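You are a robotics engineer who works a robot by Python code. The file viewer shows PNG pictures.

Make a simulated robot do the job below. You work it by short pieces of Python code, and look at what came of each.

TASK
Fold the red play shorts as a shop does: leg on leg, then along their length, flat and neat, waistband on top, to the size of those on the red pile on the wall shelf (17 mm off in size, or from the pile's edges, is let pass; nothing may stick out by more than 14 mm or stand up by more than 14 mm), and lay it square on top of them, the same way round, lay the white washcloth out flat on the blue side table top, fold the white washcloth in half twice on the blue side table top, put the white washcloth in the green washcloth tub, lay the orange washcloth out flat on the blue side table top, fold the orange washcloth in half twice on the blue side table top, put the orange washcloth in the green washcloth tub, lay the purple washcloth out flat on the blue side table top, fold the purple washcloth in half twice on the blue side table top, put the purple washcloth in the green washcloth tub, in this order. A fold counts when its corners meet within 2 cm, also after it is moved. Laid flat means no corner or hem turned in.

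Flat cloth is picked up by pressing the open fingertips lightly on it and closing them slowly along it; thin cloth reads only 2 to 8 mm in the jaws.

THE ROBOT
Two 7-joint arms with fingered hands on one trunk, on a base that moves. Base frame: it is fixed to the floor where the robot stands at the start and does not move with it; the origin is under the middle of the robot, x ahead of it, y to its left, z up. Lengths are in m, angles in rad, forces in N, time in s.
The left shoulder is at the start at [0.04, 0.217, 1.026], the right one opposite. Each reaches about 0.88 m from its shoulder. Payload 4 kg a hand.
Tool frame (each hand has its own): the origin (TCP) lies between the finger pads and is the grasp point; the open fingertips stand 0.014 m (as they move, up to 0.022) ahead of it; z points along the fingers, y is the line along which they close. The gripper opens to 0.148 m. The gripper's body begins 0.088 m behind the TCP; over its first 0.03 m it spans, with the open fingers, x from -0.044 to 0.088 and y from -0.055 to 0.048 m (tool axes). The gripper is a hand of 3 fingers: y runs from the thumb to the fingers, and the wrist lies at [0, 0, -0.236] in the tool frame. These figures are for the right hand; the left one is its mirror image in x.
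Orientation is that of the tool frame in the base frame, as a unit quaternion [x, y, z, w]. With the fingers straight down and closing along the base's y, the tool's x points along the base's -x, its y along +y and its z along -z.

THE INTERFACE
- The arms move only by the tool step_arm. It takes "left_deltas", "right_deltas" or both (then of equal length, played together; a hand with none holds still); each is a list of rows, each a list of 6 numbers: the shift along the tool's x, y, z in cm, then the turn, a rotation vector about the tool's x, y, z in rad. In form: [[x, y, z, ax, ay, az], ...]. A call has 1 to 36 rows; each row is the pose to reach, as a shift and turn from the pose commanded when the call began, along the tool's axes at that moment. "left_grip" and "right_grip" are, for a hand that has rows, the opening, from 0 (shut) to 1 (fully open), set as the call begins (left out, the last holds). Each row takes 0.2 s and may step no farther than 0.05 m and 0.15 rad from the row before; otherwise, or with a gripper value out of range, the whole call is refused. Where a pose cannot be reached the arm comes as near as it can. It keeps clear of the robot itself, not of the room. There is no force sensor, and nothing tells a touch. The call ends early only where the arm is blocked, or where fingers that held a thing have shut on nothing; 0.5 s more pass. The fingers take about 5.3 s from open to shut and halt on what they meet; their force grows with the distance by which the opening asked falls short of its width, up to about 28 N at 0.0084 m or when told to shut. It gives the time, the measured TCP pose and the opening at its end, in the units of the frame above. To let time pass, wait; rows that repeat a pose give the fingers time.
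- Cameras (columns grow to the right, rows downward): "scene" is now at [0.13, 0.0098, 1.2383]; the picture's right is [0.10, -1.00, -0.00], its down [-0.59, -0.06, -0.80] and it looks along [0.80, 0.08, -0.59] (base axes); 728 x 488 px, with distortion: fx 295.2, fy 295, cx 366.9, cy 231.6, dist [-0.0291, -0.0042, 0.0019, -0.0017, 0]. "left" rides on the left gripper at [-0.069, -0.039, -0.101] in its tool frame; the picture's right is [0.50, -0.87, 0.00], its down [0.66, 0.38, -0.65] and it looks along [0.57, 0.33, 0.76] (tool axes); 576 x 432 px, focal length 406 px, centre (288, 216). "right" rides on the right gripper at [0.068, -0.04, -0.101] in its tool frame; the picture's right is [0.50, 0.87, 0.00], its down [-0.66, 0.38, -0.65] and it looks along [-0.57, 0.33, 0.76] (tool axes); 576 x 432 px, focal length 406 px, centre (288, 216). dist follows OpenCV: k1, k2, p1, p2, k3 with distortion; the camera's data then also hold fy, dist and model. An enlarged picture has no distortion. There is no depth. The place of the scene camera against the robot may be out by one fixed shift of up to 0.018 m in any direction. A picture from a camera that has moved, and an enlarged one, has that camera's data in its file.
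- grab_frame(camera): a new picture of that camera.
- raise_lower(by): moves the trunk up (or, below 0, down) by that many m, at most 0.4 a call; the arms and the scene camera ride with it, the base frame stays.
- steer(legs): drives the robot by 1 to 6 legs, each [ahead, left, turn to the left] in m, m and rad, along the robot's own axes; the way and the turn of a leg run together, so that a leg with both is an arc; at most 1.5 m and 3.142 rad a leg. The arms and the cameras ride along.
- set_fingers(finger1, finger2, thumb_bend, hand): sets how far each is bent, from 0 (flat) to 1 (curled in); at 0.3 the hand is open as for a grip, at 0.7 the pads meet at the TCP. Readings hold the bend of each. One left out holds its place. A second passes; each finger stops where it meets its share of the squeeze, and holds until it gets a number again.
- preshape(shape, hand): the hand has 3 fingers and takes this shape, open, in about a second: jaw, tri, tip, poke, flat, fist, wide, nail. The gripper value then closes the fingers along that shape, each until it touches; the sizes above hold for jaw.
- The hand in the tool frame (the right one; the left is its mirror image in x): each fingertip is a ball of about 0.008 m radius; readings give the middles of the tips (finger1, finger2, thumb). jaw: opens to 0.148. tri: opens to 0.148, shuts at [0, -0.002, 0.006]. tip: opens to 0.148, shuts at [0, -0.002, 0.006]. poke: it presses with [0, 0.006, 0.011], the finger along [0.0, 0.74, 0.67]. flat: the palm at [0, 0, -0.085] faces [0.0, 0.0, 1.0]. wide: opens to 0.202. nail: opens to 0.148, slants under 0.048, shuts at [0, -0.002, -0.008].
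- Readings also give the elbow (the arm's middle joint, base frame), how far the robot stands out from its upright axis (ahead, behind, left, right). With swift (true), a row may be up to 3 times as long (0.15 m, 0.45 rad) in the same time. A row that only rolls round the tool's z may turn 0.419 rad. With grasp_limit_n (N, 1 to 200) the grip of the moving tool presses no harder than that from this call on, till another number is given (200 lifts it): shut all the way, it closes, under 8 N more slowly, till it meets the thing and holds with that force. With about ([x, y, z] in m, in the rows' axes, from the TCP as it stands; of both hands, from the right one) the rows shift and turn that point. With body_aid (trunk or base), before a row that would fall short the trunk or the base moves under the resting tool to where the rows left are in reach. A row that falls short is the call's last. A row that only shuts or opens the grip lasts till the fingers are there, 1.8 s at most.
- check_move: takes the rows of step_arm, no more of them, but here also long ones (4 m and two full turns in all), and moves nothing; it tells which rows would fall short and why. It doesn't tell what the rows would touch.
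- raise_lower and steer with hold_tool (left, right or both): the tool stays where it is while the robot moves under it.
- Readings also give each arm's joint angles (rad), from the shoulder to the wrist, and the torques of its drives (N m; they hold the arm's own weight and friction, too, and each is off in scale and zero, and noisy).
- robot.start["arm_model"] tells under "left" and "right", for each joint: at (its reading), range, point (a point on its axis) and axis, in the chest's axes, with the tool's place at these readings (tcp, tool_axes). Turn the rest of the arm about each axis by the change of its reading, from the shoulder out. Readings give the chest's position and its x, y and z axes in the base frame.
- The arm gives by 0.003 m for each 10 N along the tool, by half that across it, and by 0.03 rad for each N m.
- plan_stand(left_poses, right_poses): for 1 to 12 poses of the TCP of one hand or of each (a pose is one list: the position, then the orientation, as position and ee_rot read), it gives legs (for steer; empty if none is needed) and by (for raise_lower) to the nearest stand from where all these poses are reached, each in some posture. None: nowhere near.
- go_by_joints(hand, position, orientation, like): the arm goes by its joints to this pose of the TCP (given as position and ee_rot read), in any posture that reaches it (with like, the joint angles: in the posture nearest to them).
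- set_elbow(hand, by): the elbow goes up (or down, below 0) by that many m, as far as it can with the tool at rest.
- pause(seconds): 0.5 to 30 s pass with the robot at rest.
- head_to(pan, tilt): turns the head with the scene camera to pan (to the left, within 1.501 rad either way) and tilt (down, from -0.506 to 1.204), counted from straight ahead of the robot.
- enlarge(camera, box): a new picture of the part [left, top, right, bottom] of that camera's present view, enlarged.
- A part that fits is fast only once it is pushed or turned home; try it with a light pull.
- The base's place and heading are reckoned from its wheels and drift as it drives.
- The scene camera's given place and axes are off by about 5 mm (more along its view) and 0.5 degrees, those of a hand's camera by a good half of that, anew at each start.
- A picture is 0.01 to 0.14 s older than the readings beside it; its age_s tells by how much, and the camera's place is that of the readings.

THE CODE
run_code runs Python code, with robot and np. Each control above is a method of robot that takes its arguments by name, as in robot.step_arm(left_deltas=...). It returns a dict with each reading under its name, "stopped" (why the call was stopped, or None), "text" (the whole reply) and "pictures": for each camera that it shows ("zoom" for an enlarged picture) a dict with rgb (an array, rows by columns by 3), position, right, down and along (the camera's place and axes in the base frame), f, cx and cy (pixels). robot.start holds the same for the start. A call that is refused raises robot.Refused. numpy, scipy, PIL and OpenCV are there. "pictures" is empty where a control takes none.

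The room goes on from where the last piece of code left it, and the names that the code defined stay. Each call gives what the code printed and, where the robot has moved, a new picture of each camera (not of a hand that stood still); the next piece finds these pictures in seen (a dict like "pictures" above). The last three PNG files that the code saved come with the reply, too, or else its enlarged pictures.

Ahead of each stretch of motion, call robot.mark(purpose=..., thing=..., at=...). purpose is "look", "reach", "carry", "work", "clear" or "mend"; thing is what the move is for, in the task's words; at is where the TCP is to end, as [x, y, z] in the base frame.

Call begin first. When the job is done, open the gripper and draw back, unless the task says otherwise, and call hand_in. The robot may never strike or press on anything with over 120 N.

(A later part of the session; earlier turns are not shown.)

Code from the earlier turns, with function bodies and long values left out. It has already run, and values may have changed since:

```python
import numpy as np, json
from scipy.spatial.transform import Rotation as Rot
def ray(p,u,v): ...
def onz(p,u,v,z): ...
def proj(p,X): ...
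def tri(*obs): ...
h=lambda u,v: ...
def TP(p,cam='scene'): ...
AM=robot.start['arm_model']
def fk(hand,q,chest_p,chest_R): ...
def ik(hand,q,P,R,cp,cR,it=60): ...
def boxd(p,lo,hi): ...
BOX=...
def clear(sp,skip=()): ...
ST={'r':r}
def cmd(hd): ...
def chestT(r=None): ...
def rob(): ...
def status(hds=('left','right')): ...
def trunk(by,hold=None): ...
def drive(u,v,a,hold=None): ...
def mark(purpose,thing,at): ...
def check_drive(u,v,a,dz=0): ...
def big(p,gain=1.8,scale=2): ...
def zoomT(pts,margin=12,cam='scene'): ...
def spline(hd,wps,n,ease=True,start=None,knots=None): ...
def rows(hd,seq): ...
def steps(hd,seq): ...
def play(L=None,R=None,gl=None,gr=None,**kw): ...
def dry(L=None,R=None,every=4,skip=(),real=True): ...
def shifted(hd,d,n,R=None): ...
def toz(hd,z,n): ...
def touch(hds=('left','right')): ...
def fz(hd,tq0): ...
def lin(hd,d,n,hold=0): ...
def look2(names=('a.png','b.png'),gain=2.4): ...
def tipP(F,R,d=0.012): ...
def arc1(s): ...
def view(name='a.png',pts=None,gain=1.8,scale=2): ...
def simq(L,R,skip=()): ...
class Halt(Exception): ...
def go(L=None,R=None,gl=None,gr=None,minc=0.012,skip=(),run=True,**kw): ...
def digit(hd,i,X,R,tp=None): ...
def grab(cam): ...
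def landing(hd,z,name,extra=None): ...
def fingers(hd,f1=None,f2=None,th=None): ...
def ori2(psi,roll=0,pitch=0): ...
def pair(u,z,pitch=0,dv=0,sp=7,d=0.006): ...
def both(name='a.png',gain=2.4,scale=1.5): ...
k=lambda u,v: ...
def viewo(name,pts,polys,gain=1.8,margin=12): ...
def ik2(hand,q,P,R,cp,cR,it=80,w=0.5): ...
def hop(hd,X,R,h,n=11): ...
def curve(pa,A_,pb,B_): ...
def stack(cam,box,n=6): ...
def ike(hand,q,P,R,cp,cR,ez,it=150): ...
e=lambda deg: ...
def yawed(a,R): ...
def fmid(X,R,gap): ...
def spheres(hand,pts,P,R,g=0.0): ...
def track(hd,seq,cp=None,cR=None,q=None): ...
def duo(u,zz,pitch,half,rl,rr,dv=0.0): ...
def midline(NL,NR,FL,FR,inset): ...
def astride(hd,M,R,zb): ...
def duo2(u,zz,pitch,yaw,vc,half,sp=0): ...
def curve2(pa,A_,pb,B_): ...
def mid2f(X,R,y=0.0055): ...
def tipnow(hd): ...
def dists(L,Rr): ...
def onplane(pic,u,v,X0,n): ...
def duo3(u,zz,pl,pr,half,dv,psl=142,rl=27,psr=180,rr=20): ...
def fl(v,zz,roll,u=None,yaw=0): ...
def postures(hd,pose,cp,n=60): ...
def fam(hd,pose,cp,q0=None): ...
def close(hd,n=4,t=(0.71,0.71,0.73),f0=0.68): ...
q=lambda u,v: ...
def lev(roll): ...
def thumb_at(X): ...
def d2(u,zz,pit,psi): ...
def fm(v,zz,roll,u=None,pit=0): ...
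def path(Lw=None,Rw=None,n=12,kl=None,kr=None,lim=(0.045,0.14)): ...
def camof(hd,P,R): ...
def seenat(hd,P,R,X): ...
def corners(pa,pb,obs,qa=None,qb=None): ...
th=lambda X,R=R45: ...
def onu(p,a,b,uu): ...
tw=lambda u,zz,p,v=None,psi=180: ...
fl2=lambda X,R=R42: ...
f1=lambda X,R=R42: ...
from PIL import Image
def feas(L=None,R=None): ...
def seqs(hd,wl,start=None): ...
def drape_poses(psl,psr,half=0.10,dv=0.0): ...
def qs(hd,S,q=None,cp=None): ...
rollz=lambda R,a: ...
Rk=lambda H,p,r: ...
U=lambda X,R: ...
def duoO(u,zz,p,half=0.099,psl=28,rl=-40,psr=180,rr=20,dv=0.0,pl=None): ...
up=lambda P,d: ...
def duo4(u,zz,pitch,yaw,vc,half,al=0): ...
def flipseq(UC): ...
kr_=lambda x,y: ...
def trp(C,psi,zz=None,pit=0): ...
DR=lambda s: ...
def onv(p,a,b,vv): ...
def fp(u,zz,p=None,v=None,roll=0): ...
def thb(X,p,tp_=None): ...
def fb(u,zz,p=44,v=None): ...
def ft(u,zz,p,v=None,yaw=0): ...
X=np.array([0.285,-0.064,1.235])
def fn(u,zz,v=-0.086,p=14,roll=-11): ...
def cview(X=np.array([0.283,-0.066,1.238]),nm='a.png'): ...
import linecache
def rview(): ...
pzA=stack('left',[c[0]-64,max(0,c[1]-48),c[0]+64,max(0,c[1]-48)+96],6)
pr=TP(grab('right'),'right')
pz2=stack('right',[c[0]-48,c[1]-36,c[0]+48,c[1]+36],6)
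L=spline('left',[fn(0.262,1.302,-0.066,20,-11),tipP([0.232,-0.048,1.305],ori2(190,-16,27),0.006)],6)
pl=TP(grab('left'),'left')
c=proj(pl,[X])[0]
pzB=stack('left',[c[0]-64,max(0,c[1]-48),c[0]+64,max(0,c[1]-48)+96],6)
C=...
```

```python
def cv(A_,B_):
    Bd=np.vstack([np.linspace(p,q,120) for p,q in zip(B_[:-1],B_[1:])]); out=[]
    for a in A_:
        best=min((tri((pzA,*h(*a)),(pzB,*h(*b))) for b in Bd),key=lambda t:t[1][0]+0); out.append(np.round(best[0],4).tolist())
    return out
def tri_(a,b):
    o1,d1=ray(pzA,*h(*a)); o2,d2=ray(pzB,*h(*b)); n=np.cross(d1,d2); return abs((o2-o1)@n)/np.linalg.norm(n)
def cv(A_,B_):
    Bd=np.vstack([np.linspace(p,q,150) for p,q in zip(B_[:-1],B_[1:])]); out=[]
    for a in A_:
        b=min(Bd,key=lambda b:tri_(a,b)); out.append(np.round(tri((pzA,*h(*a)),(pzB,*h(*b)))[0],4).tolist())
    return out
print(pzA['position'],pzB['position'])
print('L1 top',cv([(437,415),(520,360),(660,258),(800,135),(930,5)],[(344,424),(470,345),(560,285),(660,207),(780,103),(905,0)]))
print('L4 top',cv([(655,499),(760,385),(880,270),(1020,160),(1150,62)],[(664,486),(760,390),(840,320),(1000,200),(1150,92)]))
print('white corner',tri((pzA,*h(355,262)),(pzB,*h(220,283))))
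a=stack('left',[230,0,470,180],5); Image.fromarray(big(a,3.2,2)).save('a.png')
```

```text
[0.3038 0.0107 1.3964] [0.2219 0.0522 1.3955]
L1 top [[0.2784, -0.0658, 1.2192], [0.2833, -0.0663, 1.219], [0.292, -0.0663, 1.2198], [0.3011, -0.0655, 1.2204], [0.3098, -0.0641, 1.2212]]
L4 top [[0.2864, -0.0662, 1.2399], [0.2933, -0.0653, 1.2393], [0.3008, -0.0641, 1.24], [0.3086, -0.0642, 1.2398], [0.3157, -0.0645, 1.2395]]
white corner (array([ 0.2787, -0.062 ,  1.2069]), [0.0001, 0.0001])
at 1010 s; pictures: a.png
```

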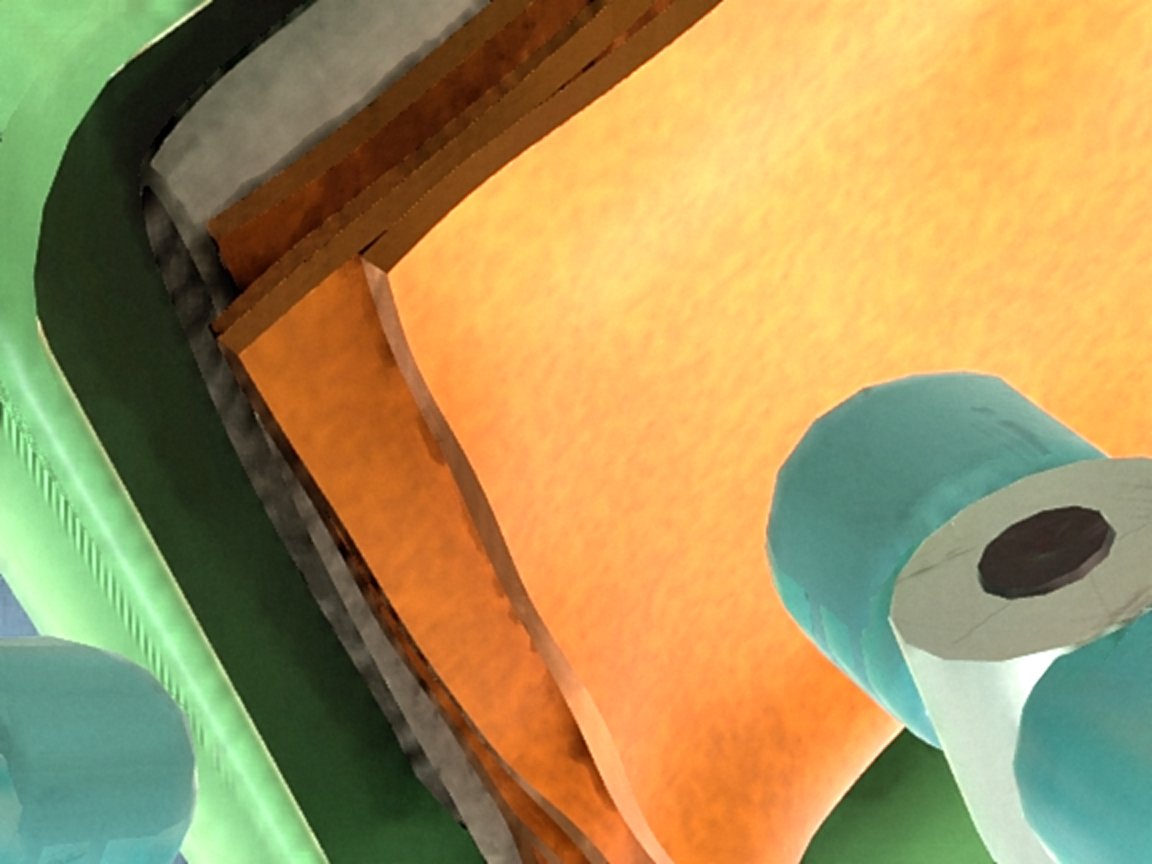

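```python
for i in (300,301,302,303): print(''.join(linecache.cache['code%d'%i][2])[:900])
mark('clear','orange washcloth',[0.11,0.02,1.31])
L,R=path([tipP([0.18,-0.02,1.32],ori2(185,-12,27),0.006),tipP([0.11,0.03,1.31],ori2(180,-10,25),0.006)],[tipP([0.23,-0.32,1.35],ori2(170,14,20),0.006),tipP([0.11,-0.33,1.32],ori2(180,12,22),0.006)],12)
go(L,R); status()
cp,cR=chestT(); q0=np.array(ST['r']['left_joint angles'])
for bu in(-0.53,-0.48,-0.44):
  for cz in(0.835,0.78,0.72):
    c=np.array([bu+0.004,0.0,cz])
    S=spline('left',[tipP([-0.06,0.13,0.64],ori2(180,-5,28),0.006),tipP([0.05,0.09,0.52],ori2(180,0,42),0.006),tipP([0.28,0.08,0.43],ori2(180,0,52),0.006)],18,start=tipP([bu+0.44,0.117,cz-0.02],ori2(180,-10,25),0.006))
    S+=spline('left',[tipP([0.013,0.04,0.43],ori2(180,0,30),0.006),tipP([-0.03,0.04,0.40],ori2(180,0,32),0.006)],12,start=S[-1])
    Q=qs('left',S,q0,c); w=min(clear(spheres('left',fk('left',q_[:7],c,cR)[2],*s),('low',)) for q_,s in zip(Q,S))
    print(bu,cz,np.round(Q[17],2),np.round(Q[-1],2),round(Q[:,-1].max(),3),w)
```

```text
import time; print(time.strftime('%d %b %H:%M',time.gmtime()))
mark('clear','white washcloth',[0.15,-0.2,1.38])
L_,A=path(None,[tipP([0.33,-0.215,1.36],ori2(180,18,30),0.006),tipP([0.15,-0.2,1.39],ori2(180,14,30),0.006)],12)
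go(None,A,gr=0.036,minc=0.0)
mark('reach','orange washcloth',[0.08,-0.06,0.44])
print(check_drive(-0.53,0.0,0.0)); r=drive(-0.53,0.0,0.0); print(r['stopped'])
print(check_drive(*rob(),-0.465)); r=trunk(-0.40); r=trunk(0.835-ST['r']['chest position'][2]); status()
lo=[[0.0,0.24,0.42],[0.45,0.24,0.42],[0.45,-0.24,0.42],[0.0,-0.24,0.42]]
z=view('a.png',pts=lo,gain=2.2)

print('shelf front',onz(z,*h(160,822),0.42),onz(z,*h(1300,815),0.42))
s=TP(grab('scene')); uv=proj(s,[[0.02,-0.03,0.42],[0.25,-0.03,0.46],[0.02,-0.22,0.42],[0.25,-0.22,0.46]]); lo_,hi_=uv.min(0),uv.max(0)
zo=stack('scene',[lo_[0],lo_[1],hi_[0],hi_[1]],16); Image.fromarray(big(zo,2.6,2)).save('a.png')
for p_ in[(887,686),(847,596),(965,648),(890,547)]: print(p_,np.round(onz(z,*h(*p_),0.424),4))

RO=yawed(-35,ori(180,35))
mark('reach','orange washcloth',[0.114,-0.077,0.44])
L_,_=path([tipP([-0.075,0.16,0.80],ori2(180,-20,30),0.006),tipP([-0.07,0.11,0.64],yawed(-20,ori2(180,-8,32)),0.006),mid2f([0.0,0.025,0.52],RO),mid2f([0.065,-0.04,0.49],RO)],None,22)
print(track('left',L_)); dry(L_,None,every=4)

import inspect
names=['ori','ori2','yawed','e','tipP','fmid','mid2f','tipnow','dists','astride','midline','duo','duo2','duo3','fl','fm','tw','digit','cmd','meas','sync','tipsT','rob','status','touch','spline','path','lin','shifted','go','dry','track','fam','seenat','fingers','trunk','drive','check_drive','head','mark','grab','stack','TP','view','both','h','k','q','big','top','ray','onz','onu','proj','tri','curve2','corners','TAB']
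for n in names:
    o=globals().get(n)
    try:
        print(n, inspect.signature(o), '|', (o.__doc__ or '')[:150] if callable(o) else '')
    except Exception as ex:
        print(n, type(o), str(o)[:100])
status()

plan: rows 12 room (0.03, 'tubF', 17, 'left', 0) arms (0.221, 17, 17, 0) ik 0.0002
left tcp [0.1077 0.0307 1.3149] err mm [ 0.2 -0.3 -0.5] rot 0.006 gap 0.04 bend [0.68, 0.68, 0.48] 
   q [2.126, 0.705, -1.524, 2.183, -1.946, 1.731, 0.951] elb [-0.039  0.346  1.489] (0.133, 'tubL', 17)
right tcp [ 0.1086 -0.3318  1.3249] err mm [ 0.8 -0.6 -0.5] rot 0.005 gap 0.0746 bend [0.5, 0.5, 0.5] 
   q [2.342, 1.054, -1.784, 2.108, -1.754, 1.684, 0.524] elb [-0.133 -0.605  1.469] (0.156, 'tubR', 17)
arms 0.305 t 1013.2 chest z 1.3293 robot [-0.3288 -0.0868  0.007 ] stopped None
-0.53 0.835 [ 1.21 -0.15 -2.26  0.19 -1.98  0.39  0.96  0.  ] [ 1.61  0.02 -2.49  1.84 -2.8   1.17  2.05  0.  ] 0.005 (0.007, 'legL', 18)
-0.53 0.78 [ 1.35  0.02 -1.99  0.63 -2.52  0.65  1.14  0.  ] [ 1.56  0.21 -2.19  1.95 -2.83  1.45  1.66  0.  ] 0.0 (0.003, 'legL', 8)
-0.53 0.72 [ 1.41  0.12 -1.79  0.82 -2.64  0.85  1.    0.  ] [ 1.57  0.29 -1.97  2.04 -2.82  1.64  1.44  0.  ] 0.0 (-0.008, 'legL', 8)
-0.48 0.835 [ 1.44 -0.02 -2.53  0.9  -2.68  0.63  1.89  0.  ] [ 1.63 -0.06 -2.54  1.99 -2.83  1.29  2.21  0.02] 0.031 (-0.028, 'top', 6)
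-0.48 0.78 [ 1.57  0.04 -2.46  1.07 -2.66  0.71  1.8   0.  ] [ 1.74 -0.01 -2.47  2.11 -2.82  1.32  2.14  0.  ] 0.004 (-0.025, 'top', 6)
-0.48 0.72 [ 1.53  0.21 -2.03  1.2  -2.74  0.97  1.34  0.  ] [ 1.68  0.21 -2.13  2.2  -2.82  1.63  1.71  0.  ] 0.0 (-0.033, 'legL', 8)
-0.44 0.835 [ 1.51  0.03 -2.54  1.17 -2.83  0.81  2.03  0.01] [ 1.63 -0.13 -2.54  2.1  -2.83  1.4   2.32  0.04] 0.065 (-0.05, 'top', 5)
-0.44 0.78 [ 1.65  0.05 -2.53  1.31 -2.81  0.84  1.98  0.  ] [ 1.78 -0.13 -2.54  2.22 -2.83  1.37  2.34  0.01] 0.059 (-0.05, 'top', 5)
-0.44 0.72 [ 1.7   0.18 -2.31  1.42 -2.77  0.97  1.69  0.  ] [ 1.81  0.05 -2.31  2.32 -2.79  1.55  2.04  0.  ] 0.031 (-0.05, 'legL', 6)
at 1013 s; pictures: scene, right, left
```

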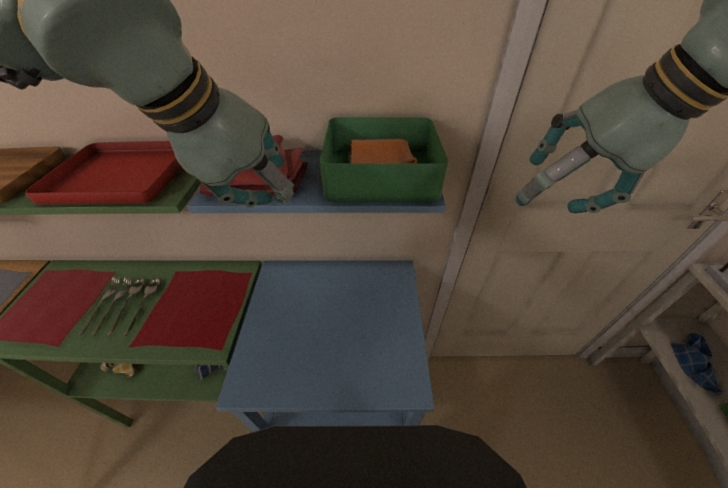

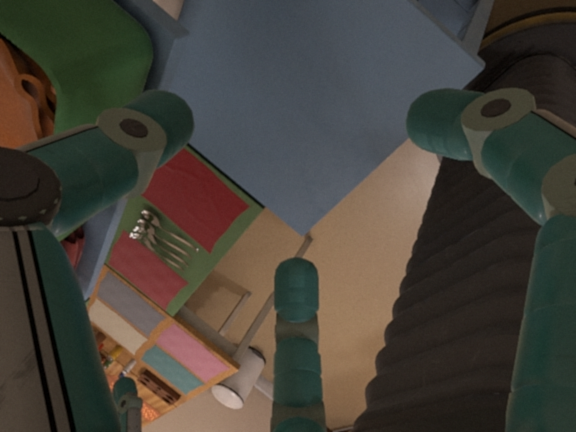

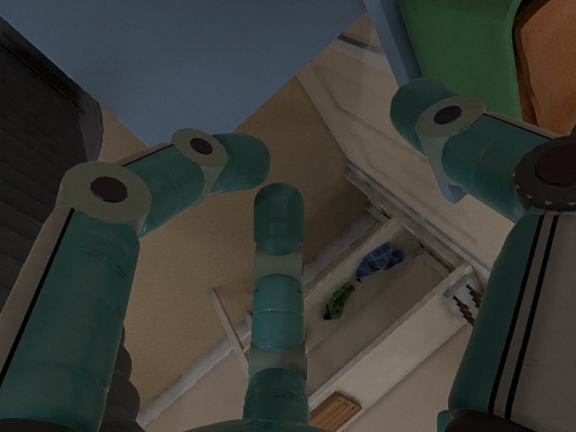

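```python
mark('reach','purple washcloth',[0.28,0.08,0.44])
print(check_drive(-0.525,0.0,0.0)); r=drive(-0.525,0.0,0.0); print(r['stopped'])
c=check_drive(*rob(),-0.56); print(c); assert c[0]>0.015
r=trunk(-0.40); r=trunk(0.77-ST['r']['chest position'][2]); status()
lo=[[0.0,0.24,0.42],[0.45,0.24,0.42],[0.45,-0.24,0.42],[0.0,-0.24,0.42]]
ps=view('a.png',pts=lo,gain=2.2)
```

```text
(0.133, 'tubL', 17, 'left', np.float64(0.0))
None
(0.091, 'top', 18, 'left', np.float64(1.0))
left tcp [-0.0832  0.1143  0.8171] err mm [0. 0. 0.] rot 0.000 gap 0.04 bend [0.68, 0.68, 0.48] 
   q [2.129, 0.7, -1.527, 2.171, -1.941, 1.733, 0.942] elb [-0.23   0.429  0.991] (0.137, 'top', 15)
right tcp [-0.0844 -0.2476  0.8265] err mm [0. 0. 0.] rot 0.000 gap 0.0746 bend [0.5, 0.5, 0.5] 
   q [2.339, 1.052, -1.782, 2.103, -1.756, 1.686, 0.52] elb [-0.328 -0.519  0.97 ] (0.143, 'top', 15)
arms 0.304 t 1023.0 chest z 0.8301 robot [-0.5207 -0.0005 -0.002 ] stopped None
at 1023 s; pictures: scene, right, left, a.png
```

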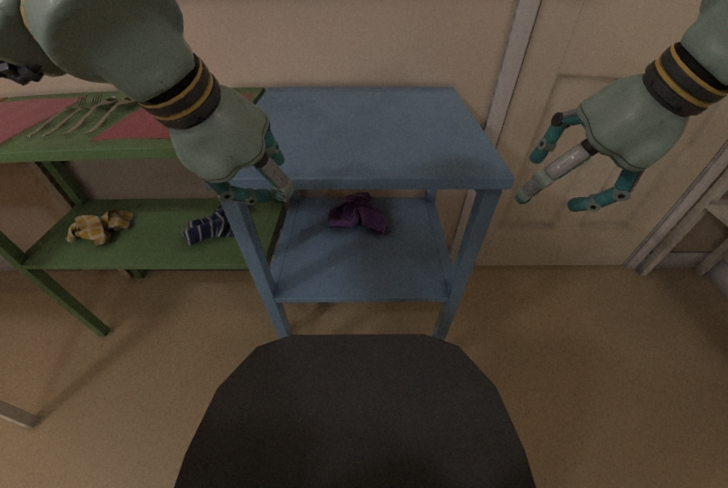

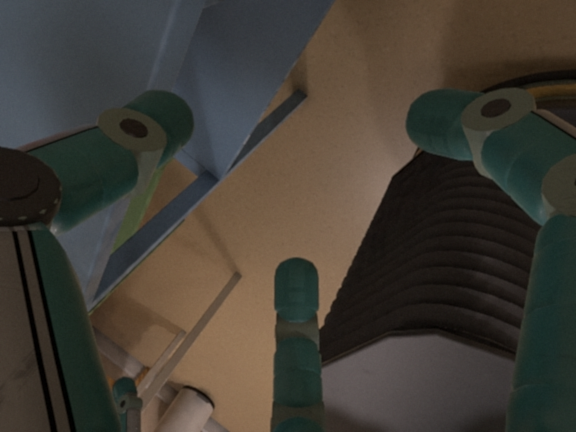

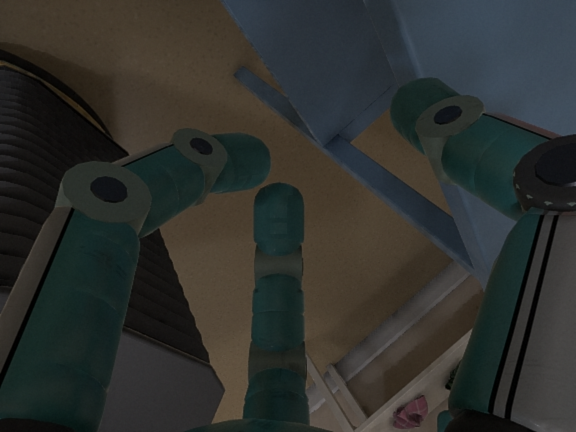

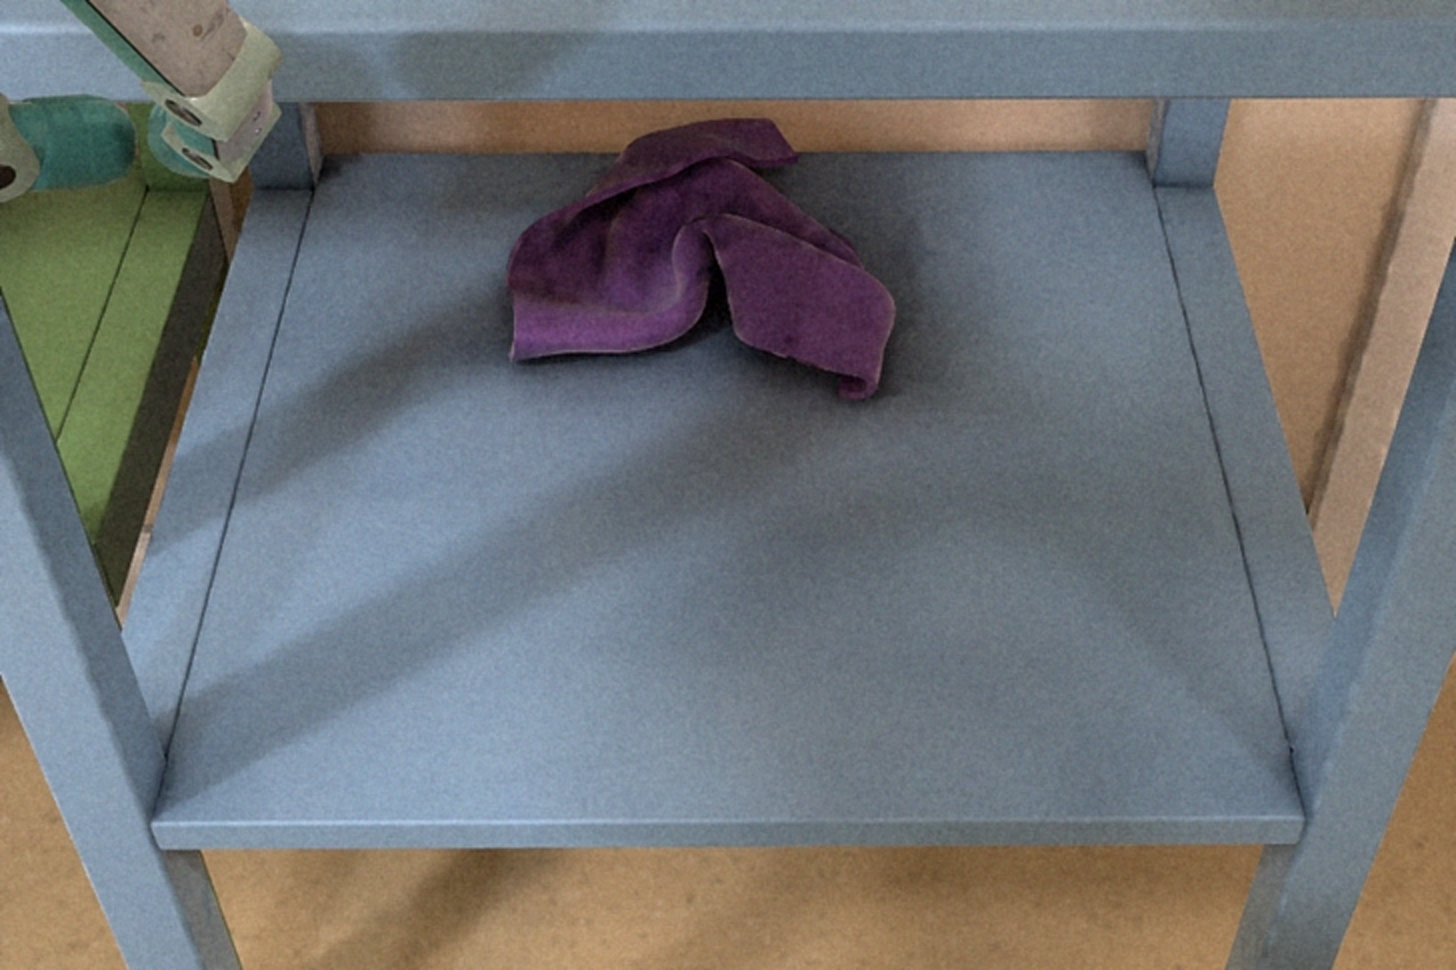

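```python
print('shelf front',onz(ps,*h(160,822),0.42),onz(ps,*h(1300,816),0.42))
pz=stack('scene',[320,184,398,240],24); Image.fromarray(big(pz,3.0,2)).save('a.png')
for p_ in[(513,360),(620,352),(690,330),(735,335),(855,398),(797,160)]: print(p_,np.round(onz(ps,*h(*p_),0.426),4))
```

```text
shelf front [0.013  0.2137 0.42  ] [ 0.0139 -0.2126  0.42  ]
(513, 360) [0.2594 0.1033 0.426 ]
(620, 352) [0.2646 0.054  0.426 ]
(690, 330) [0.2797 0.0218 0.426 ]
(735, 335) [0.2761 0.0006 0.426 ]
(855, 398) [ 0.2334 -0.0541  0.426 ]
(797, 160) [ 0.4113 -0.0307  0.426 ]
at 1023 s; pictures: a.png
```

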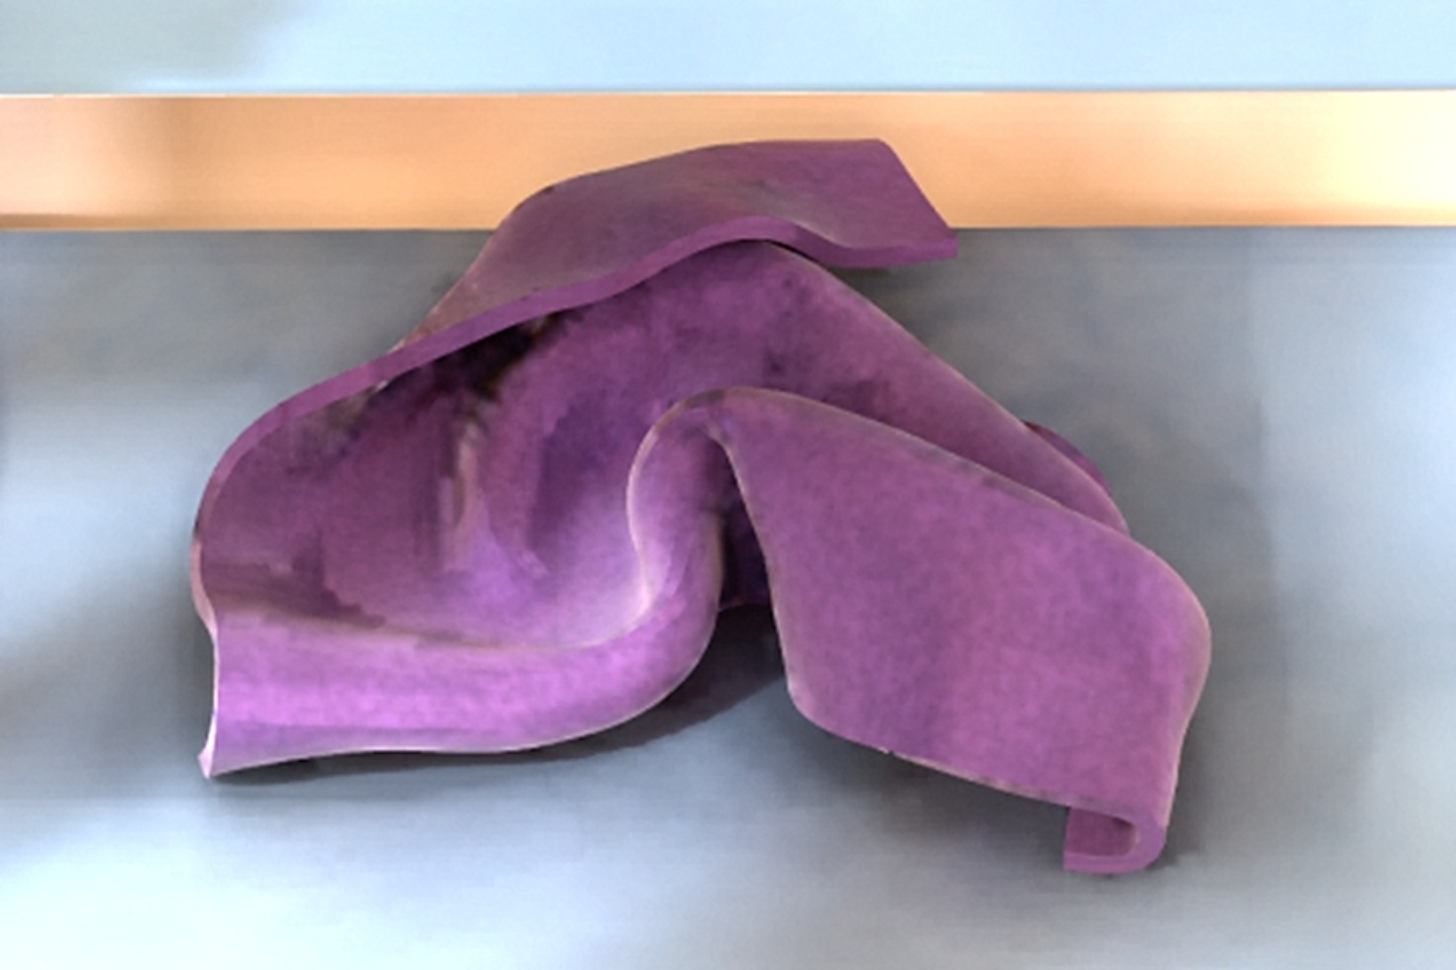

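```python
for yw in(0,-12):
    RO=yawed(yw,ori2(180,0,48))
    L,_=path([tipP([-0.075,0.09,0.67],ori2(180,-6,27),0.006),mid2f([-0.005,0.06,0.55],yawed(yw/2,ori2(180,-3,34))),mid2f([0.10,0.07,0.495],yawed(yw,ori2(180,0,43))),mid2f([0.205,0.088,0.475],RO)],None,20)
    L2=L+spline('left',[mid2f([0.285,0.085,0.46],yawed(yw,ori2(180,0,54))),mid2f([0.29,0.085,0.43],yawed(yw,ori2(180,0,54)))],8,start=L[-1])
    print(yw,feas(L),simq(L,None,('low',)),feas(L2),np.round(qs('left',L2)[-1],2),seenat('left',*L[-1],np.array([0.26,0.103,0.425])))
```

```text
0 ok ((0.001, 'legL', 9, 'left', 19), (0.258, 12, 17, 10), np.float64(0.0004)) ok [ 1.19 -0.13 -1.97  0.19 -2.31  0.4   0.97  0.  ] (array([0.156, 0.156, 0.58 ]), array([259.,  72.]))
-12 ok ((-0.018, 'legL', 10, 'left', 19), (0.27, 12, 17, 9), np.float64(0.0051)) ok [ 1.25 -0.01 -2.16  0.37 -1.94  0.2   0.79  0.  ] (array([0.171, 0.165, 0.58 ]), array([239.,  56.]))
at 1023 s; pictures: scene
```

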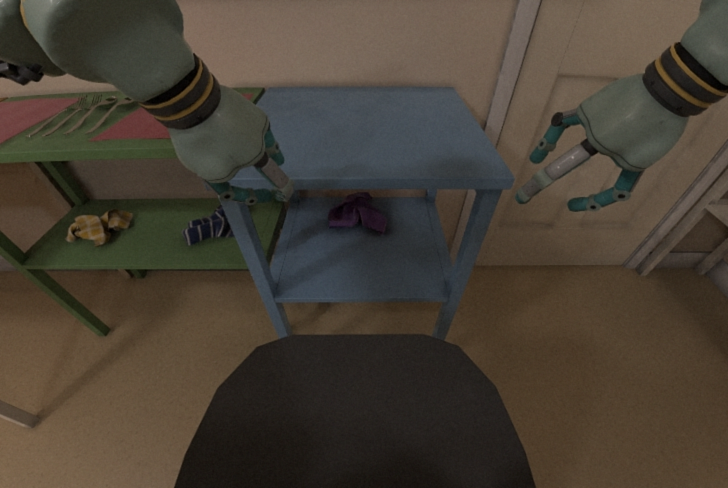

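```python
cp,cR=chestT(); q0=np.array(ST['r']['left_joint angles'])
def chain(yw,du,dv,pp=52):
    c=cp+[du,dv,0]; st=(cmd('left')[0]+[du,dv,0],cmd('left')[1])
    S=spline('left',[tipP([-0.07,0.06+dv*0.3,0.67],ori2(180,-4,27),0.006),mid2f([-0.005,0.05,0.55],yawed(yw/2,ori2(180,0,34))),mid2f([0.10,0.06,0.495],yawed(yw,ori2(180,0,43))),mid2f([0.205,0.083,0.475],yawed(yw,ori2(180,0,48)))],20,start=st)
    S+=spline('left',[mid2f([0.28,0.082,0.46],yawed(yw,ori2(180,0,pp))),mid2f([0.287,0.082,0.43],yawed(yw,ori2(180,0,pp)))],8,start=S[-1])
    S+=spline('left',[mid2f([0.15,0.03,0.43],yawed(yw/2,ori2(180,0,42))),mid2f([0.013,0.03+dv,0.43],yawed(-15,ori2(180,0,30)))],14,start=S[-1])
    Q=qs('left',S,q0,c); w=min((*clear(spheres('left',fk('left',q_[:7],c,cR)[2],*s),('low',)),i) for i,(q_,s) in enumerate(zip(Q,S)))
    print(yw,du,dv,np.round(Q[27],2),np.round(Q[-1],2),round(Q[:,-1].max(),3),w)
for a in[(8,0,0),(15,0,0),(0,0.02,-0.06),(0,0.02,-0.10),(8,0.02,-0.06),(-8,0.02,-0.10),(0,0.0,-0.10)]: chain(*a)
```

```text
8 0 0 [ 1.25 -0.18 -2.54  0.24 -1.91  0.52  1.21  0.01] [ 1.75  0.05 -2.54  1.79 -2.66  0.81  1.88  0.  ] 0.01 (0.01, 'legL', 8, 21)
15 0 0 [ 1.27 -0.2  -2.54  0.28 -2.01  0.66  1.34  0.02] [ 1.75  0.05 -2.54  1.79 -2.66  0.81  1.88  0.  ] 0.025 (0.012, 'top', 6, 20)
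0 0.02 -0.06 [ 1.43  0.07 -2.53  0.78 -2.57  0.45  1.81  0.  ] [ 1.74  0.06 -2.52  1.86 -2.72  0.89  1.91  0.  ] 0.012 (-0.027, 'top', 7, 23)
0 0.02 -0.1 [ 1.41  0.18 -2.41  0.82 -2.66  0.44  1.74  0.  ] [ 1.69  0.12 -2.44  1.86 -2.72  0.96  1.77  0.  ] 0.03 (-0.021, 'top', 7, 23)
8 0.02 -0.06 [ 1.35  0.08 -2.24  0.72 -2.6   0.67  1.53  0.  ] [ 1.63  0.19 -2.34  1.86 -2.73  1.05  1.63  0.  ] 0.001 (-0.017, 'top', 7, 22)
-8 0.02 -0.1 [ 1.32  0.29 -2.08  0.81 -2.61  0.36  1.32  0.  ] [ 1.62  0.2  -2.31  1.86 -2.73  1.07  1.6   0.  ] 0.038 (-0.02, 'legL', 8, 24)
0 0.0 -0.1 [ 1.35  0.12 -2.39  0.59 -2.33  0.32  1.45  0.  ] [ 1.67  0.15 -2.4   1.79 -2.66  0.93  1.67  0.  ] 0.012 (-0.006, 'top', 8, 21)
at 1023 s; pictures: none, as the robot has not moved
```

```python
def chain(yw,du,dv,pp,vm,up=0.287,pr=True):
    c=cp+[du,dv,0]; st=(cmd('left')[0]+[du,dv,0],cmd('left')[1])
    S=spline('left',[tipP([-0.08,0.06,0.66],ori2(180,-4,27),0.006),mid2f([-0.02,vm+0.01,0.51],yawed(-5,ori2(180,0,32))),mid2f([0.10,vm,0.462],yawed(0,ori2(180,0,44))),mid2f([0.19,vm+0.03,0.455],yawed(yw,ori2(180,0,pp-3))),mid2f([0.235,0.085,0.455],yawed(yw,ori2(180,0,pp)))],24,start=st)
    S+=spline('left',[mid2f([up-0.008,0.083,0.457],yawed(yw,ori2(180,0,pp))),mid2f([up,0.082,0.43],yawed(yw,ori2(180,0,pp)))],8,start=S[-1])
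    S+=spline('left',[mid2f([0.2,vm+0.035,0.43],yawed(yw,ori2(180,0,pp-4))),mid2f([0.11,vm+0.015,0.43],yawed(-5,ori2(180,0,42))),mid2f([0.013,0.02+dv,0.43],yawed(-15,ori2(180,0,30)))],14,start=S[-1])
    Q=qs('left',S,q0,c); w=min((*clear(spheres('left',fk('left',q_[:7],c,cR)[2],*s),('low',)),i) for i,(q_,s) in enumerate(zip(Q,S)))
    print(yw,du,dv,pp,vm,np.round(Q[31],2),np.round(Q[-1],2),round(Q[:,-1].max(),3),w, feas(S[:32]) if du==0 and dv==0 else '')
    return S
for a in[(0,0,0,56,0.0),(5,0,0,58,0.0),(5,0,0,60,-0.03),(0,0,0,54,0.02),(0,0.015,-0.05,54,0.0),(0,0.015,-0.10,54,0.0)]: S=chain(*a)
```

```text
0 0 0 56 0.0 [ 1.28 -0.12 -2.52  0.39 -2.3   0.38  1.56  0.  ] [ 1.75  0.02 -2.54  1.77 -2.64  0.81  1.89  0.  ] 0.008 (0.005, 'top', 6, 25) ok
5 0 0 58 0.0 [ 1.19 -0.19 -2.41  0.19 -2.29  0.44  1.42  0.  ] [ 1.74  0.03 -2.53  1.77 -2.64  0.82  1.87  0.  ] 0.004 (0.01, 'top', 6, 23) ok
5 0 0 60 -0.03 [ 1.21 -0.16 -2.47  0.29 -2.47  0.48  1.65  0.  ] [ 1.74  0.04 -2.51  1.77 -2.63  0.83  1.85  0.  ] 0.027 (0.012, 'top', 6, 23) ['left hand would fall short: row 24 (row 24: joint 3, 5 at its end (1 is at the shoulder); short by 0.009 m and 0.017 rad; another posture of the arm r']
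0 0 0 54 0.02 [ 1.25 -0.11 -2.27  0.32 -2.25  0.41  1.24  0.  ] [ 1.69  0.1  -2.42  1.77 -2.64  0.91  1.72  0.  ] 0.0 (0.003, 'legL', 8, 25) ok
0 0.015 -0.05 54 0.0 [ 1.41  0.04 -2.54  0.74 -2.63  0.45  1.87  0.  ] [ 1.74  0.03 -2.53  1.83 -2.69  0.86  1.91  0.  ] 0.034 (-0.014, 'top', 6, 27) 
0 0.015 -0.1 54 0.0 [ 1.41  0.16 -2.46  0.79 -2.75  0.43  1.89  0.  ] [ 1.71  0.08 -2.46  1.83 -2.68  0.92  1.81  0.  ] 0.063 (-0.01, 'top', 6, 28)
at 1023 s; pictures: scene
```

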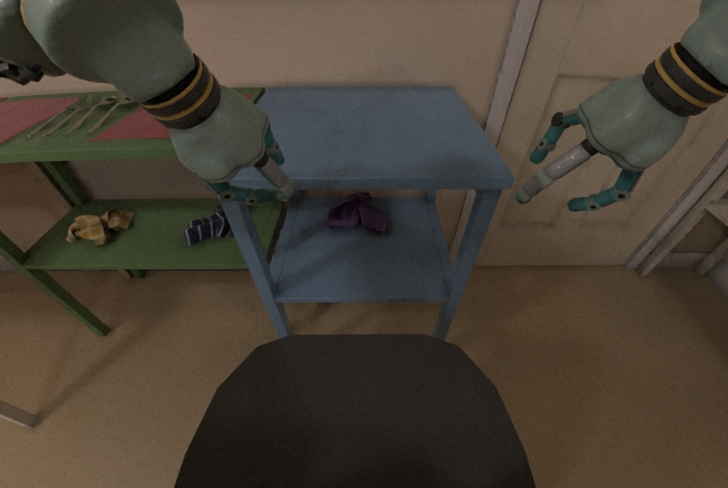

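```python
def ik3(hand,q,P,R,cp,cR,q3,it=80):
    q=np.array(q,float); q[2]=q3; lo,hi=np.array(AM[hand]['range']).T; idx=[0,1,3,4,5,6]
    for _ in range(it):
        p,Rt,pts,axs=fk(hand,q,cp,cR)
        e_=np.r_[P-p,0.3*Rot.from_matrix(R@Rt.T).as_rotvec()]
        if np.linalg.norm(e_)<3e-4: break
        J=np.vstack([np.cross(axs,p-pts).T,0.3*axs.T])[:,idx]
        dq=J.T@np.linalg.solve(J@J.T+1e-4*np.eye(6),e_); dq*=min(1,0.2/np.abs(dq).max()); q[idx]+=dq
        q=np.clip(q,lo+.03,hi-.03)
    return q,np.linalg.norm(e_),pts
S=chain(4,0,0,57,0.0); Q=qs('left',S,q0,cp)
for i in(12,16,19,21,23,25,27,31,35,38,41,45):
    out=[]; q_=Q[i,:7]
    for q3 in(-2.5,-2.2,-1.9,-1.6,-1.3,-1.0):
        q_,er,pts=ik3('left',q_,*S[i],cp,cR,q3); c=clear(spheres('left',pts,*S[i]),('low',))
        out.append('%5.3f%s z%.2f q5%5.2f'%(c[0],c[1][0],pts[3][2],q_[4]) if er<0.002 else '        --         ')
    print(i,np.round(S[i][0],2),' | '.join(out))
```

```text
4 0 0 57 0.0 [ 1.22 -0.16 -2.42  0.26 -2.29  0.44  1.44  0.  ] [ 1.74  0.03 -2.53  1.77 -2.64  0.81  1.88  0.  ] 0.0 (0.008, 'top', 6, 25) ok
12 [-0.01  0.01  0.51] 0.087t z0.94 q5-2.55 | 0.064t z0.87 q5-2.66 |         --          |         --          |         --          |         --         
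16 [0.09 0.   0.47] 0.037t z0.86 q5-2.67 | 0.031t z0.81 q5-2.83 |         --          |         --          |         --          |         --         
19 [0.18 0.02 0.46] 0.019t z0.81 q5-2.76 |         --          |         --          |         --          |         --          |         --         
21 [0.22 0.06 0.46] 0.011t z0.79 q5-2.80 |         --          |         --          |         --          |         --          |         --         
23 [0.23 0.08 0.46]         --          |         --          |         --          |         --          |         --          |         --         
25 [0.25 0.08 0.46] 0.009t z0.77 q5-2.76 |         --          |         --          |         --          |         --          |         --         
27 [0.27 0.08 0.46] 0.013t z0.75 q5-2.60 | 0.015l z0.74 q5-2.76 |         --          |         --          |         --          |         --         
31 [0.28 0.08 0.44] 0.046l z0.69 q5-2.23 | 0.045l z0.68 q5-2.43 | 0.048l z0.68 q5-2.62 |         --          |         --          |         --         
35 [0.22 0.04 0.44] 0.021t z0.76 q5-2.70 |         --          |         --          |         --          |         --          |         --         
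38 [0.16 0.02 0.44] 0.020t z0.80 q5-2.73 |         --          |         --          |         --          |         --          |         --         
41 [0.09 0.02 0.44] 0.029t z0.84 q5-2.70 | 0.033t z0.79 q5-2.79 |         --          |         --          |         --          |         --         
45 [0.01 0.02 0.44] 0.044t z0.86 q5-2.63 | 0.043t z0.81 q5-2.68 | 0.064t z0.74 q5-2.80 |         --          |         --          |         --
at 1023 s; pictures: scene
```

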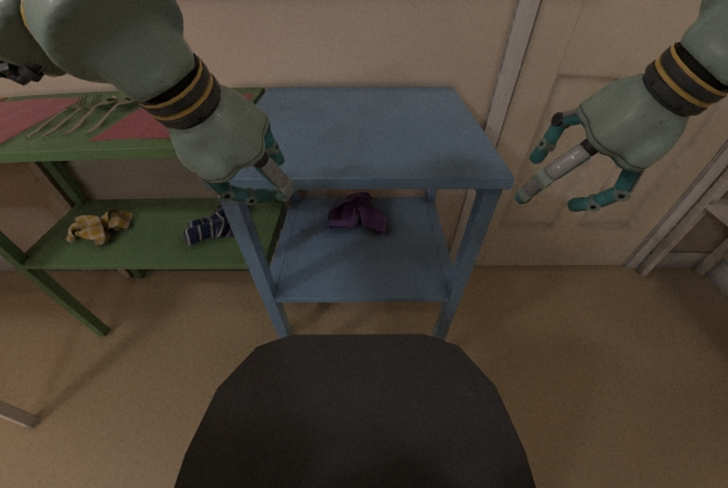

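```python
def fclear(pts):
    fa=pts[4]-pts[5]; fa/=np.linalg.norm(fa); Ef=pts[5]+fa*((pts[3]-pts[5])@fa); best=9
    for t in np.linspace(0.1,1,16):
        c=Ef*(1-t)+pts[5]*t; r_=0.052 if t<0.5 else 0.04 if t<0.88 else 0.055
        for n in('top','legL','legR'): best=min(best,float(boxd(c,*BOX[n]))-r_)
    return min(best,float(boxd(pts[3],*BOX['top']))-0.065)
print('forearm',np.linalg.norm(fk('left',q0,cp,cR)[2][3]-fk('left',q0,cp,cR)[2][5]))
qseed=Q[19,:7]
for u,z in[(0.12,0.445),(0.17,0.445),(0.21,0.445),(0.24,0.447),(0.265,0.458),(0.285,0.43),(0.25,0.43),(0.21,0.43),(0.16,0.43)]:
    res=[]
    for v in(-0.06,-0.02,0.02,0.055,0.085):
        best=None
        for p in(40,46,52,58):
            for yw in(-15,-5,5):
                Pp=mid2f([u,v,z],yawed(yw,ori2(180,0,p))); q_,er,pts=ik('left',qseed,*Pp,cp,cR,it=40)
                if er<0.001 and q_[3]>0.22:
                    c=fclear(pts)
                    if best is None or c>best[0]: best=(round(c,3),p,yw,round(q_[3],1))
        res.append(best)
    print(u,z,[None if b is None else tuple(float(x) for x in b) for b in res])
```

```text
forearm 0.2793652517552712
0.12 0.445 [(0.041, 52.0, 5.0, 1.2), (0.034, 52.0, 5.0, 1.4), (0.022, 46.0, 5.0, 1.4), (0.021, 46.0, 5.0, 1.5), (0.012, 40.0, -5.0, 1.5)]
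0.17 0.445 [(0.046, 58.0, 5.0, 1.0), (0.033, 58.0, 5.0, 1.1), (0.019, 52.0, 5.0, 1.2), (0.013, 52.0, 5.0, 1.3), (0.005, 46.0, -5.0, 1.4)]
0.21 0.445 [(0.053, 58.0, 5.0, 0.7), (0.037, 58.0, 5.0, 0.9), (0.023, 58.0, 5.0, 1.0), (0.011, 52.0, 5.0, 1.1), (0.008, 52.0, 5.0, 1.1)]
0.24 0.447 [(0.049, 58.0, -5.0, 0.6), (0.046, 58.0, 5.0, 0.6), (0.031, 58.0, 5.0, 0.8), (0.021, 58.0, 5.0, 0.9), (0.011, 58.0, 5.0, 1.0)]
0.265 0.458 [(0.043, 58.0, -15.0, 0.4), (0.035, 58.0, -5.0, 0.6), (0.032, 58.0, 5.0, 0.6), (0.021, 58.0, 5.0, 0.7), (0.008, 58.0, 5.0, 0.8)]
0.285 0.43 [None, None, None, (0.024, 58.0, -5.0, 0.4), (0.03, 58.0, 5.0, 0.4)]
0.25 0.43 [(0.063, 58.0, -15.0, 0.4), (0.055, 58.0, -5.0, 0.6), (0.052, 58.0, 5.0, 0.6), (0.036, 58.0, 5.0, 0.8), (0.017, 58.0, 5.0, 0.8)]
0.21 0.43 [(0.057, 58.0, 5.0, 0.6), (0.049, 58.0, 5.0, 0.8), (0.032, 58.0, 5.0, 1.0), (0.02, 52.0, 5.0, 1.0), (0.012, 52.0, 5.0, 1.1)]
0.16 0.43 [(0.053, 58.0, 5.0, 1.0), (0.033, 52.0, 5.0, 1.1), (0.025, 52.0, 5.0, 1.2), (0.014, 46.0, 5.0, 1.3), (0.014, 46.0, 5.0, 1.3)]
at 1023 s; pictures: none, as the robot has not moved
```

```python
def fw(u,v,zz,p,yw=0,roll=0): return mid2f([u,v,zz],yawed(yw,ori2(180,roll,p)),0.006)
L,_=path([fw(-0.08,0.06,0.66,27,0,-4),fw(-0.02,0.0,0.505,33,-4),fw(0.11,-0.025,0.452,47,2)],None,18)
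Q=qs('left',L); print([round(fclear(fk('left',q_[:7],cp,cR)[2]),3) for q_ in Q[8:]])
go(L,None,skip=('low',)); status(('left',)); 
def fcl(): return round(fclear(fk('left',ST['r']['left_joint angles'],*chestT())[2]),3)
print(fcl())
L=spline('left',[fw(0.18,-0.005,0.448,55,4),fw(0.228,0.04,0.450,57,4)],9)
Q=qs('left',L); cs=[round(fclear(fk('left',q_[:7],*chestT())[2]),3) for q_ in Q]; print(cs)
if min(cs)>0.012:
    go(L,None,skip=('low',),minc=0.008); status(('left',)); print(fcl())
pl=TP(grab('left'),'left'); Image.fromarray(big(pl,2.6,2)).save('a.png')
```

```text
[0.091, 0.072, 0.058, 0.049, 0.044, 0.041, 0.039, 0.035, 0.031, 0.03]
plan: rows 18 room (0.032, 'top', 6, 'left', 17) arms (0.216, 12, 17, 11) ik 0.0002
left tcp [ 0.1099 -0.0245  0.4593] err mm [ 0.2  0.5 -1.2] rot 0.005 gap 0.04 bend [0.68, 0.68, 0.48] 
   q [1.525, -0.026, -2.239, 1.445, -2.861, 1.295, 1.7] elb [-0.118  0.183  0.794] (0.032, 'top', 6)
t 1027.1 chest z 0.8279 robot [-0.5207 -0.0005 -0.002 ] stopped None
0.03
[0.028, 0.026, 0.024, 0.023, 0.022, 0.02, 0.018, 0.017, 0.016]
plan: rows 9 room (0.019, 'top', 6, 'left', 7) arms (0.233, 12, 17, 0) ik 0.0002
left tcp [0.2264 0.0396 0.4559] err mm [ 0.1 -0.2 -2.4] rot 0.004 gap 0.04 bend [0.68, 0.68, 0.48] 
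   q [1.442, -0.026, -2.351, 1.009, -2.869, 0.946, 1.805] elb [-0.122  0.186  0.764] (0.019, 'top', 6)
t 1029.3 chest z 0.8302 robot [-0.5207 -0.0005 -0.002 ] stopped None
0.017
at 1029 s; pictures: scene, left, a.png
```

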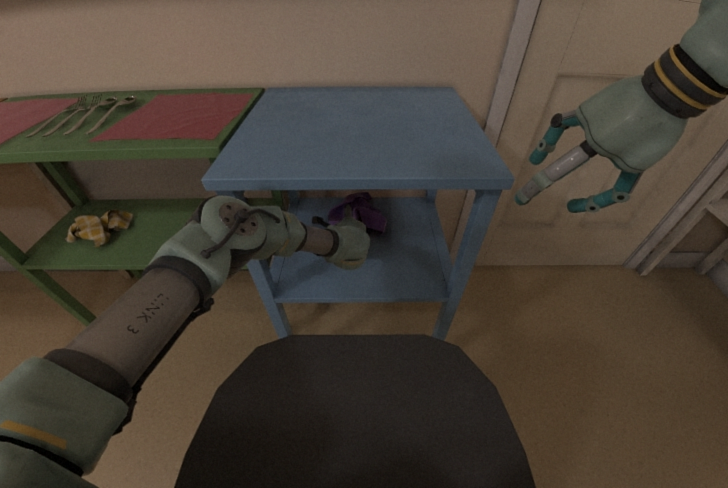

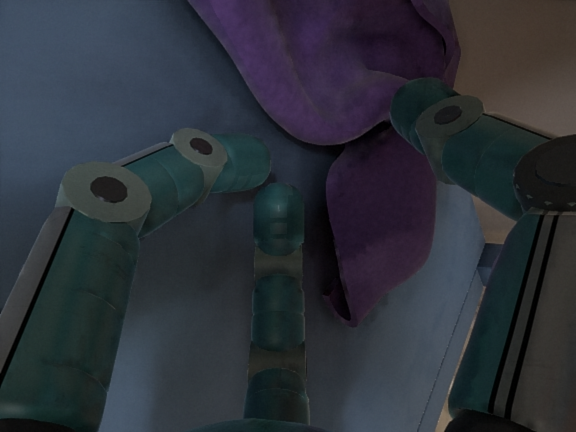

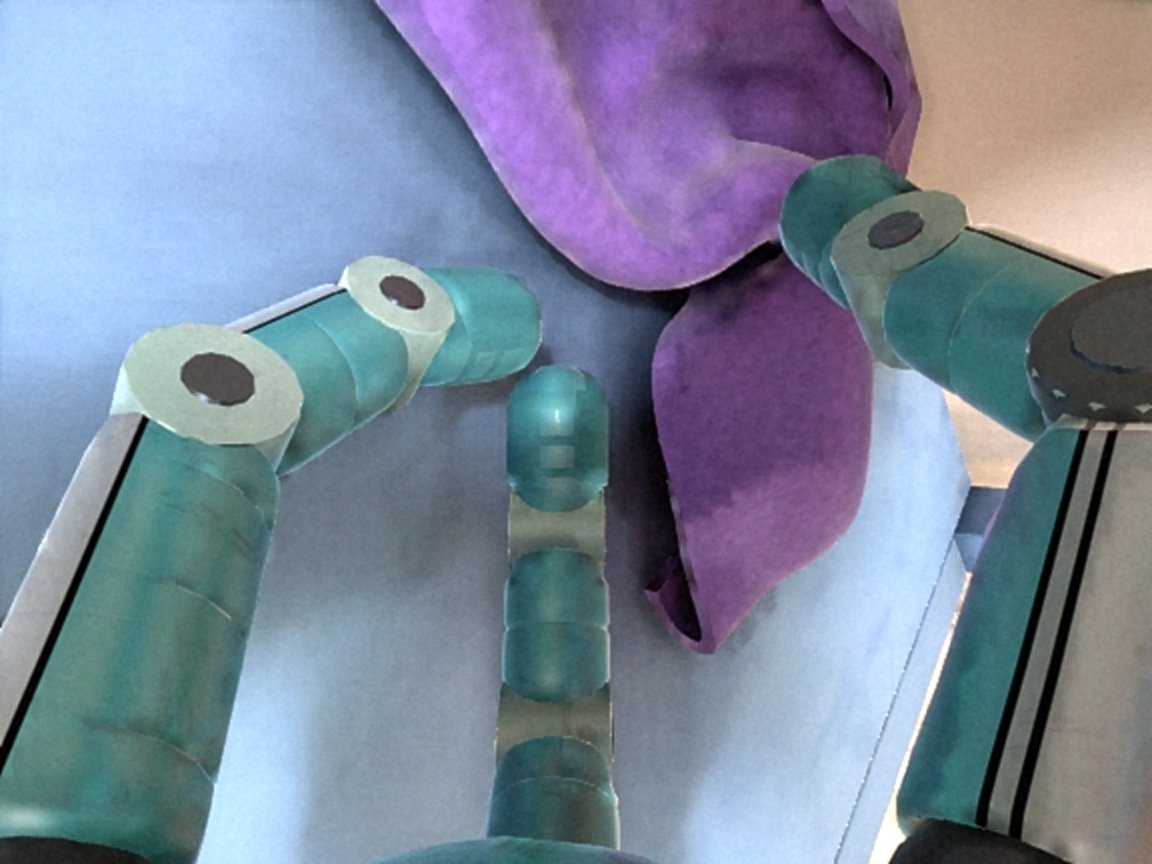

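```python
pzs=pz
def cv2_(pa,A_,pb,B_):
    Bd=np.vstack([np.linspace(p,q,100) for p,q in zip(B_[:-1],B_[1:])]); out=[]
    def dd(a,b):
        o1,d1=ray(pa,*h(*a)); o2,d2=ray(pb,*h(*b)); n=np.cross(d1,d2); return abs((o2-o1)@n)/np.linalg.norm(n)
    for a in A_:
        b=min(Bd,key=lambda b:dd(a,b)); t=tri((pa,*h(*a)),(pb,*h(*b))); out.append(np.round(t[0],4).tolist()+[t[1][0]])
    return out
print('hem',cv2_(pzs,[(320,755),(420,751),(530,748),(620,725),(690,670)],pl,[(378,0),(440,85),(500,170),(550,245),(610,283),(680,288),(770,242)]))
print('ridge',cv2_(pzs,[(330,640),(420,648),(520,652),(600,642)],pl,[(515,0),(560,90),(585,165),(620,225)]))
print('B',tri((pzs,*h(1066,862)),(pl,*h(648,594))))
for tgt in[(0.25,0.078,0.455,57,0),(0.255,0.08,0.455,55,-3),(0.258,0.08,0.456,58,0)]:
    L=spline('left',[fw(*tgt)],5); Q=qs('left',L); print(tgt,[round(fclear(fk('left',q_[:7],*chestT())[2]),3) for q_ in Q],np.round(Q[-1],2),feas(L),seenat('left',*L[-1],np.array([0.26,0.103,0.425]))[1])
```

```text
hem [[0.2637, 0.0844, 0.426, 0.0], [0.2694, 0.0672, 0.4217, 0.0], [0.2749, 0.0479, 0.4173, 0.0], [0.2766, 0.0316, 0.4212, 0.0], [0.2837, 0.019, 0.4282, 0.0]]
ridge [[0.2128, 0.0736, 0.4982, 0.0], [0.2909, 0.0681, 0.4273, 0.0], [0.2626, 0.0476, 0.4513, 0.0], [0.2842, 0.0351, 0.4328, 0.0013]]
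B (array([ 0.2422, -0.0477,  0.42  ]), [0.0001, 0.0001])
(0.25, 0.078, 0.455, 57, 0) [0.015, 0.011, 0.008, 0.004, 0.003] [ 1.48  0.01 -2.48  0.96 -2.83  0.71  1.94  0.  ] ok [190. 128.]
(0.255, 0.08, 0.455, 55, -3) [0.014, 0.011, 0.007, -0.003, -0.007] [ 1.45  0.07 -2.37  0.93 -2.79  0.64  1.78  0.  ] ok [185. 141.]
(0.258, 0.08, 0.456, 58, 0) [0.015, 0.012, 0.008, 0.005, 0.004] [ 1.47  0.   -2.5   0.91 -2.83  0.69  1.97  0.  ] ok [178. 148.]
at 1029 s; pictures: scene
```

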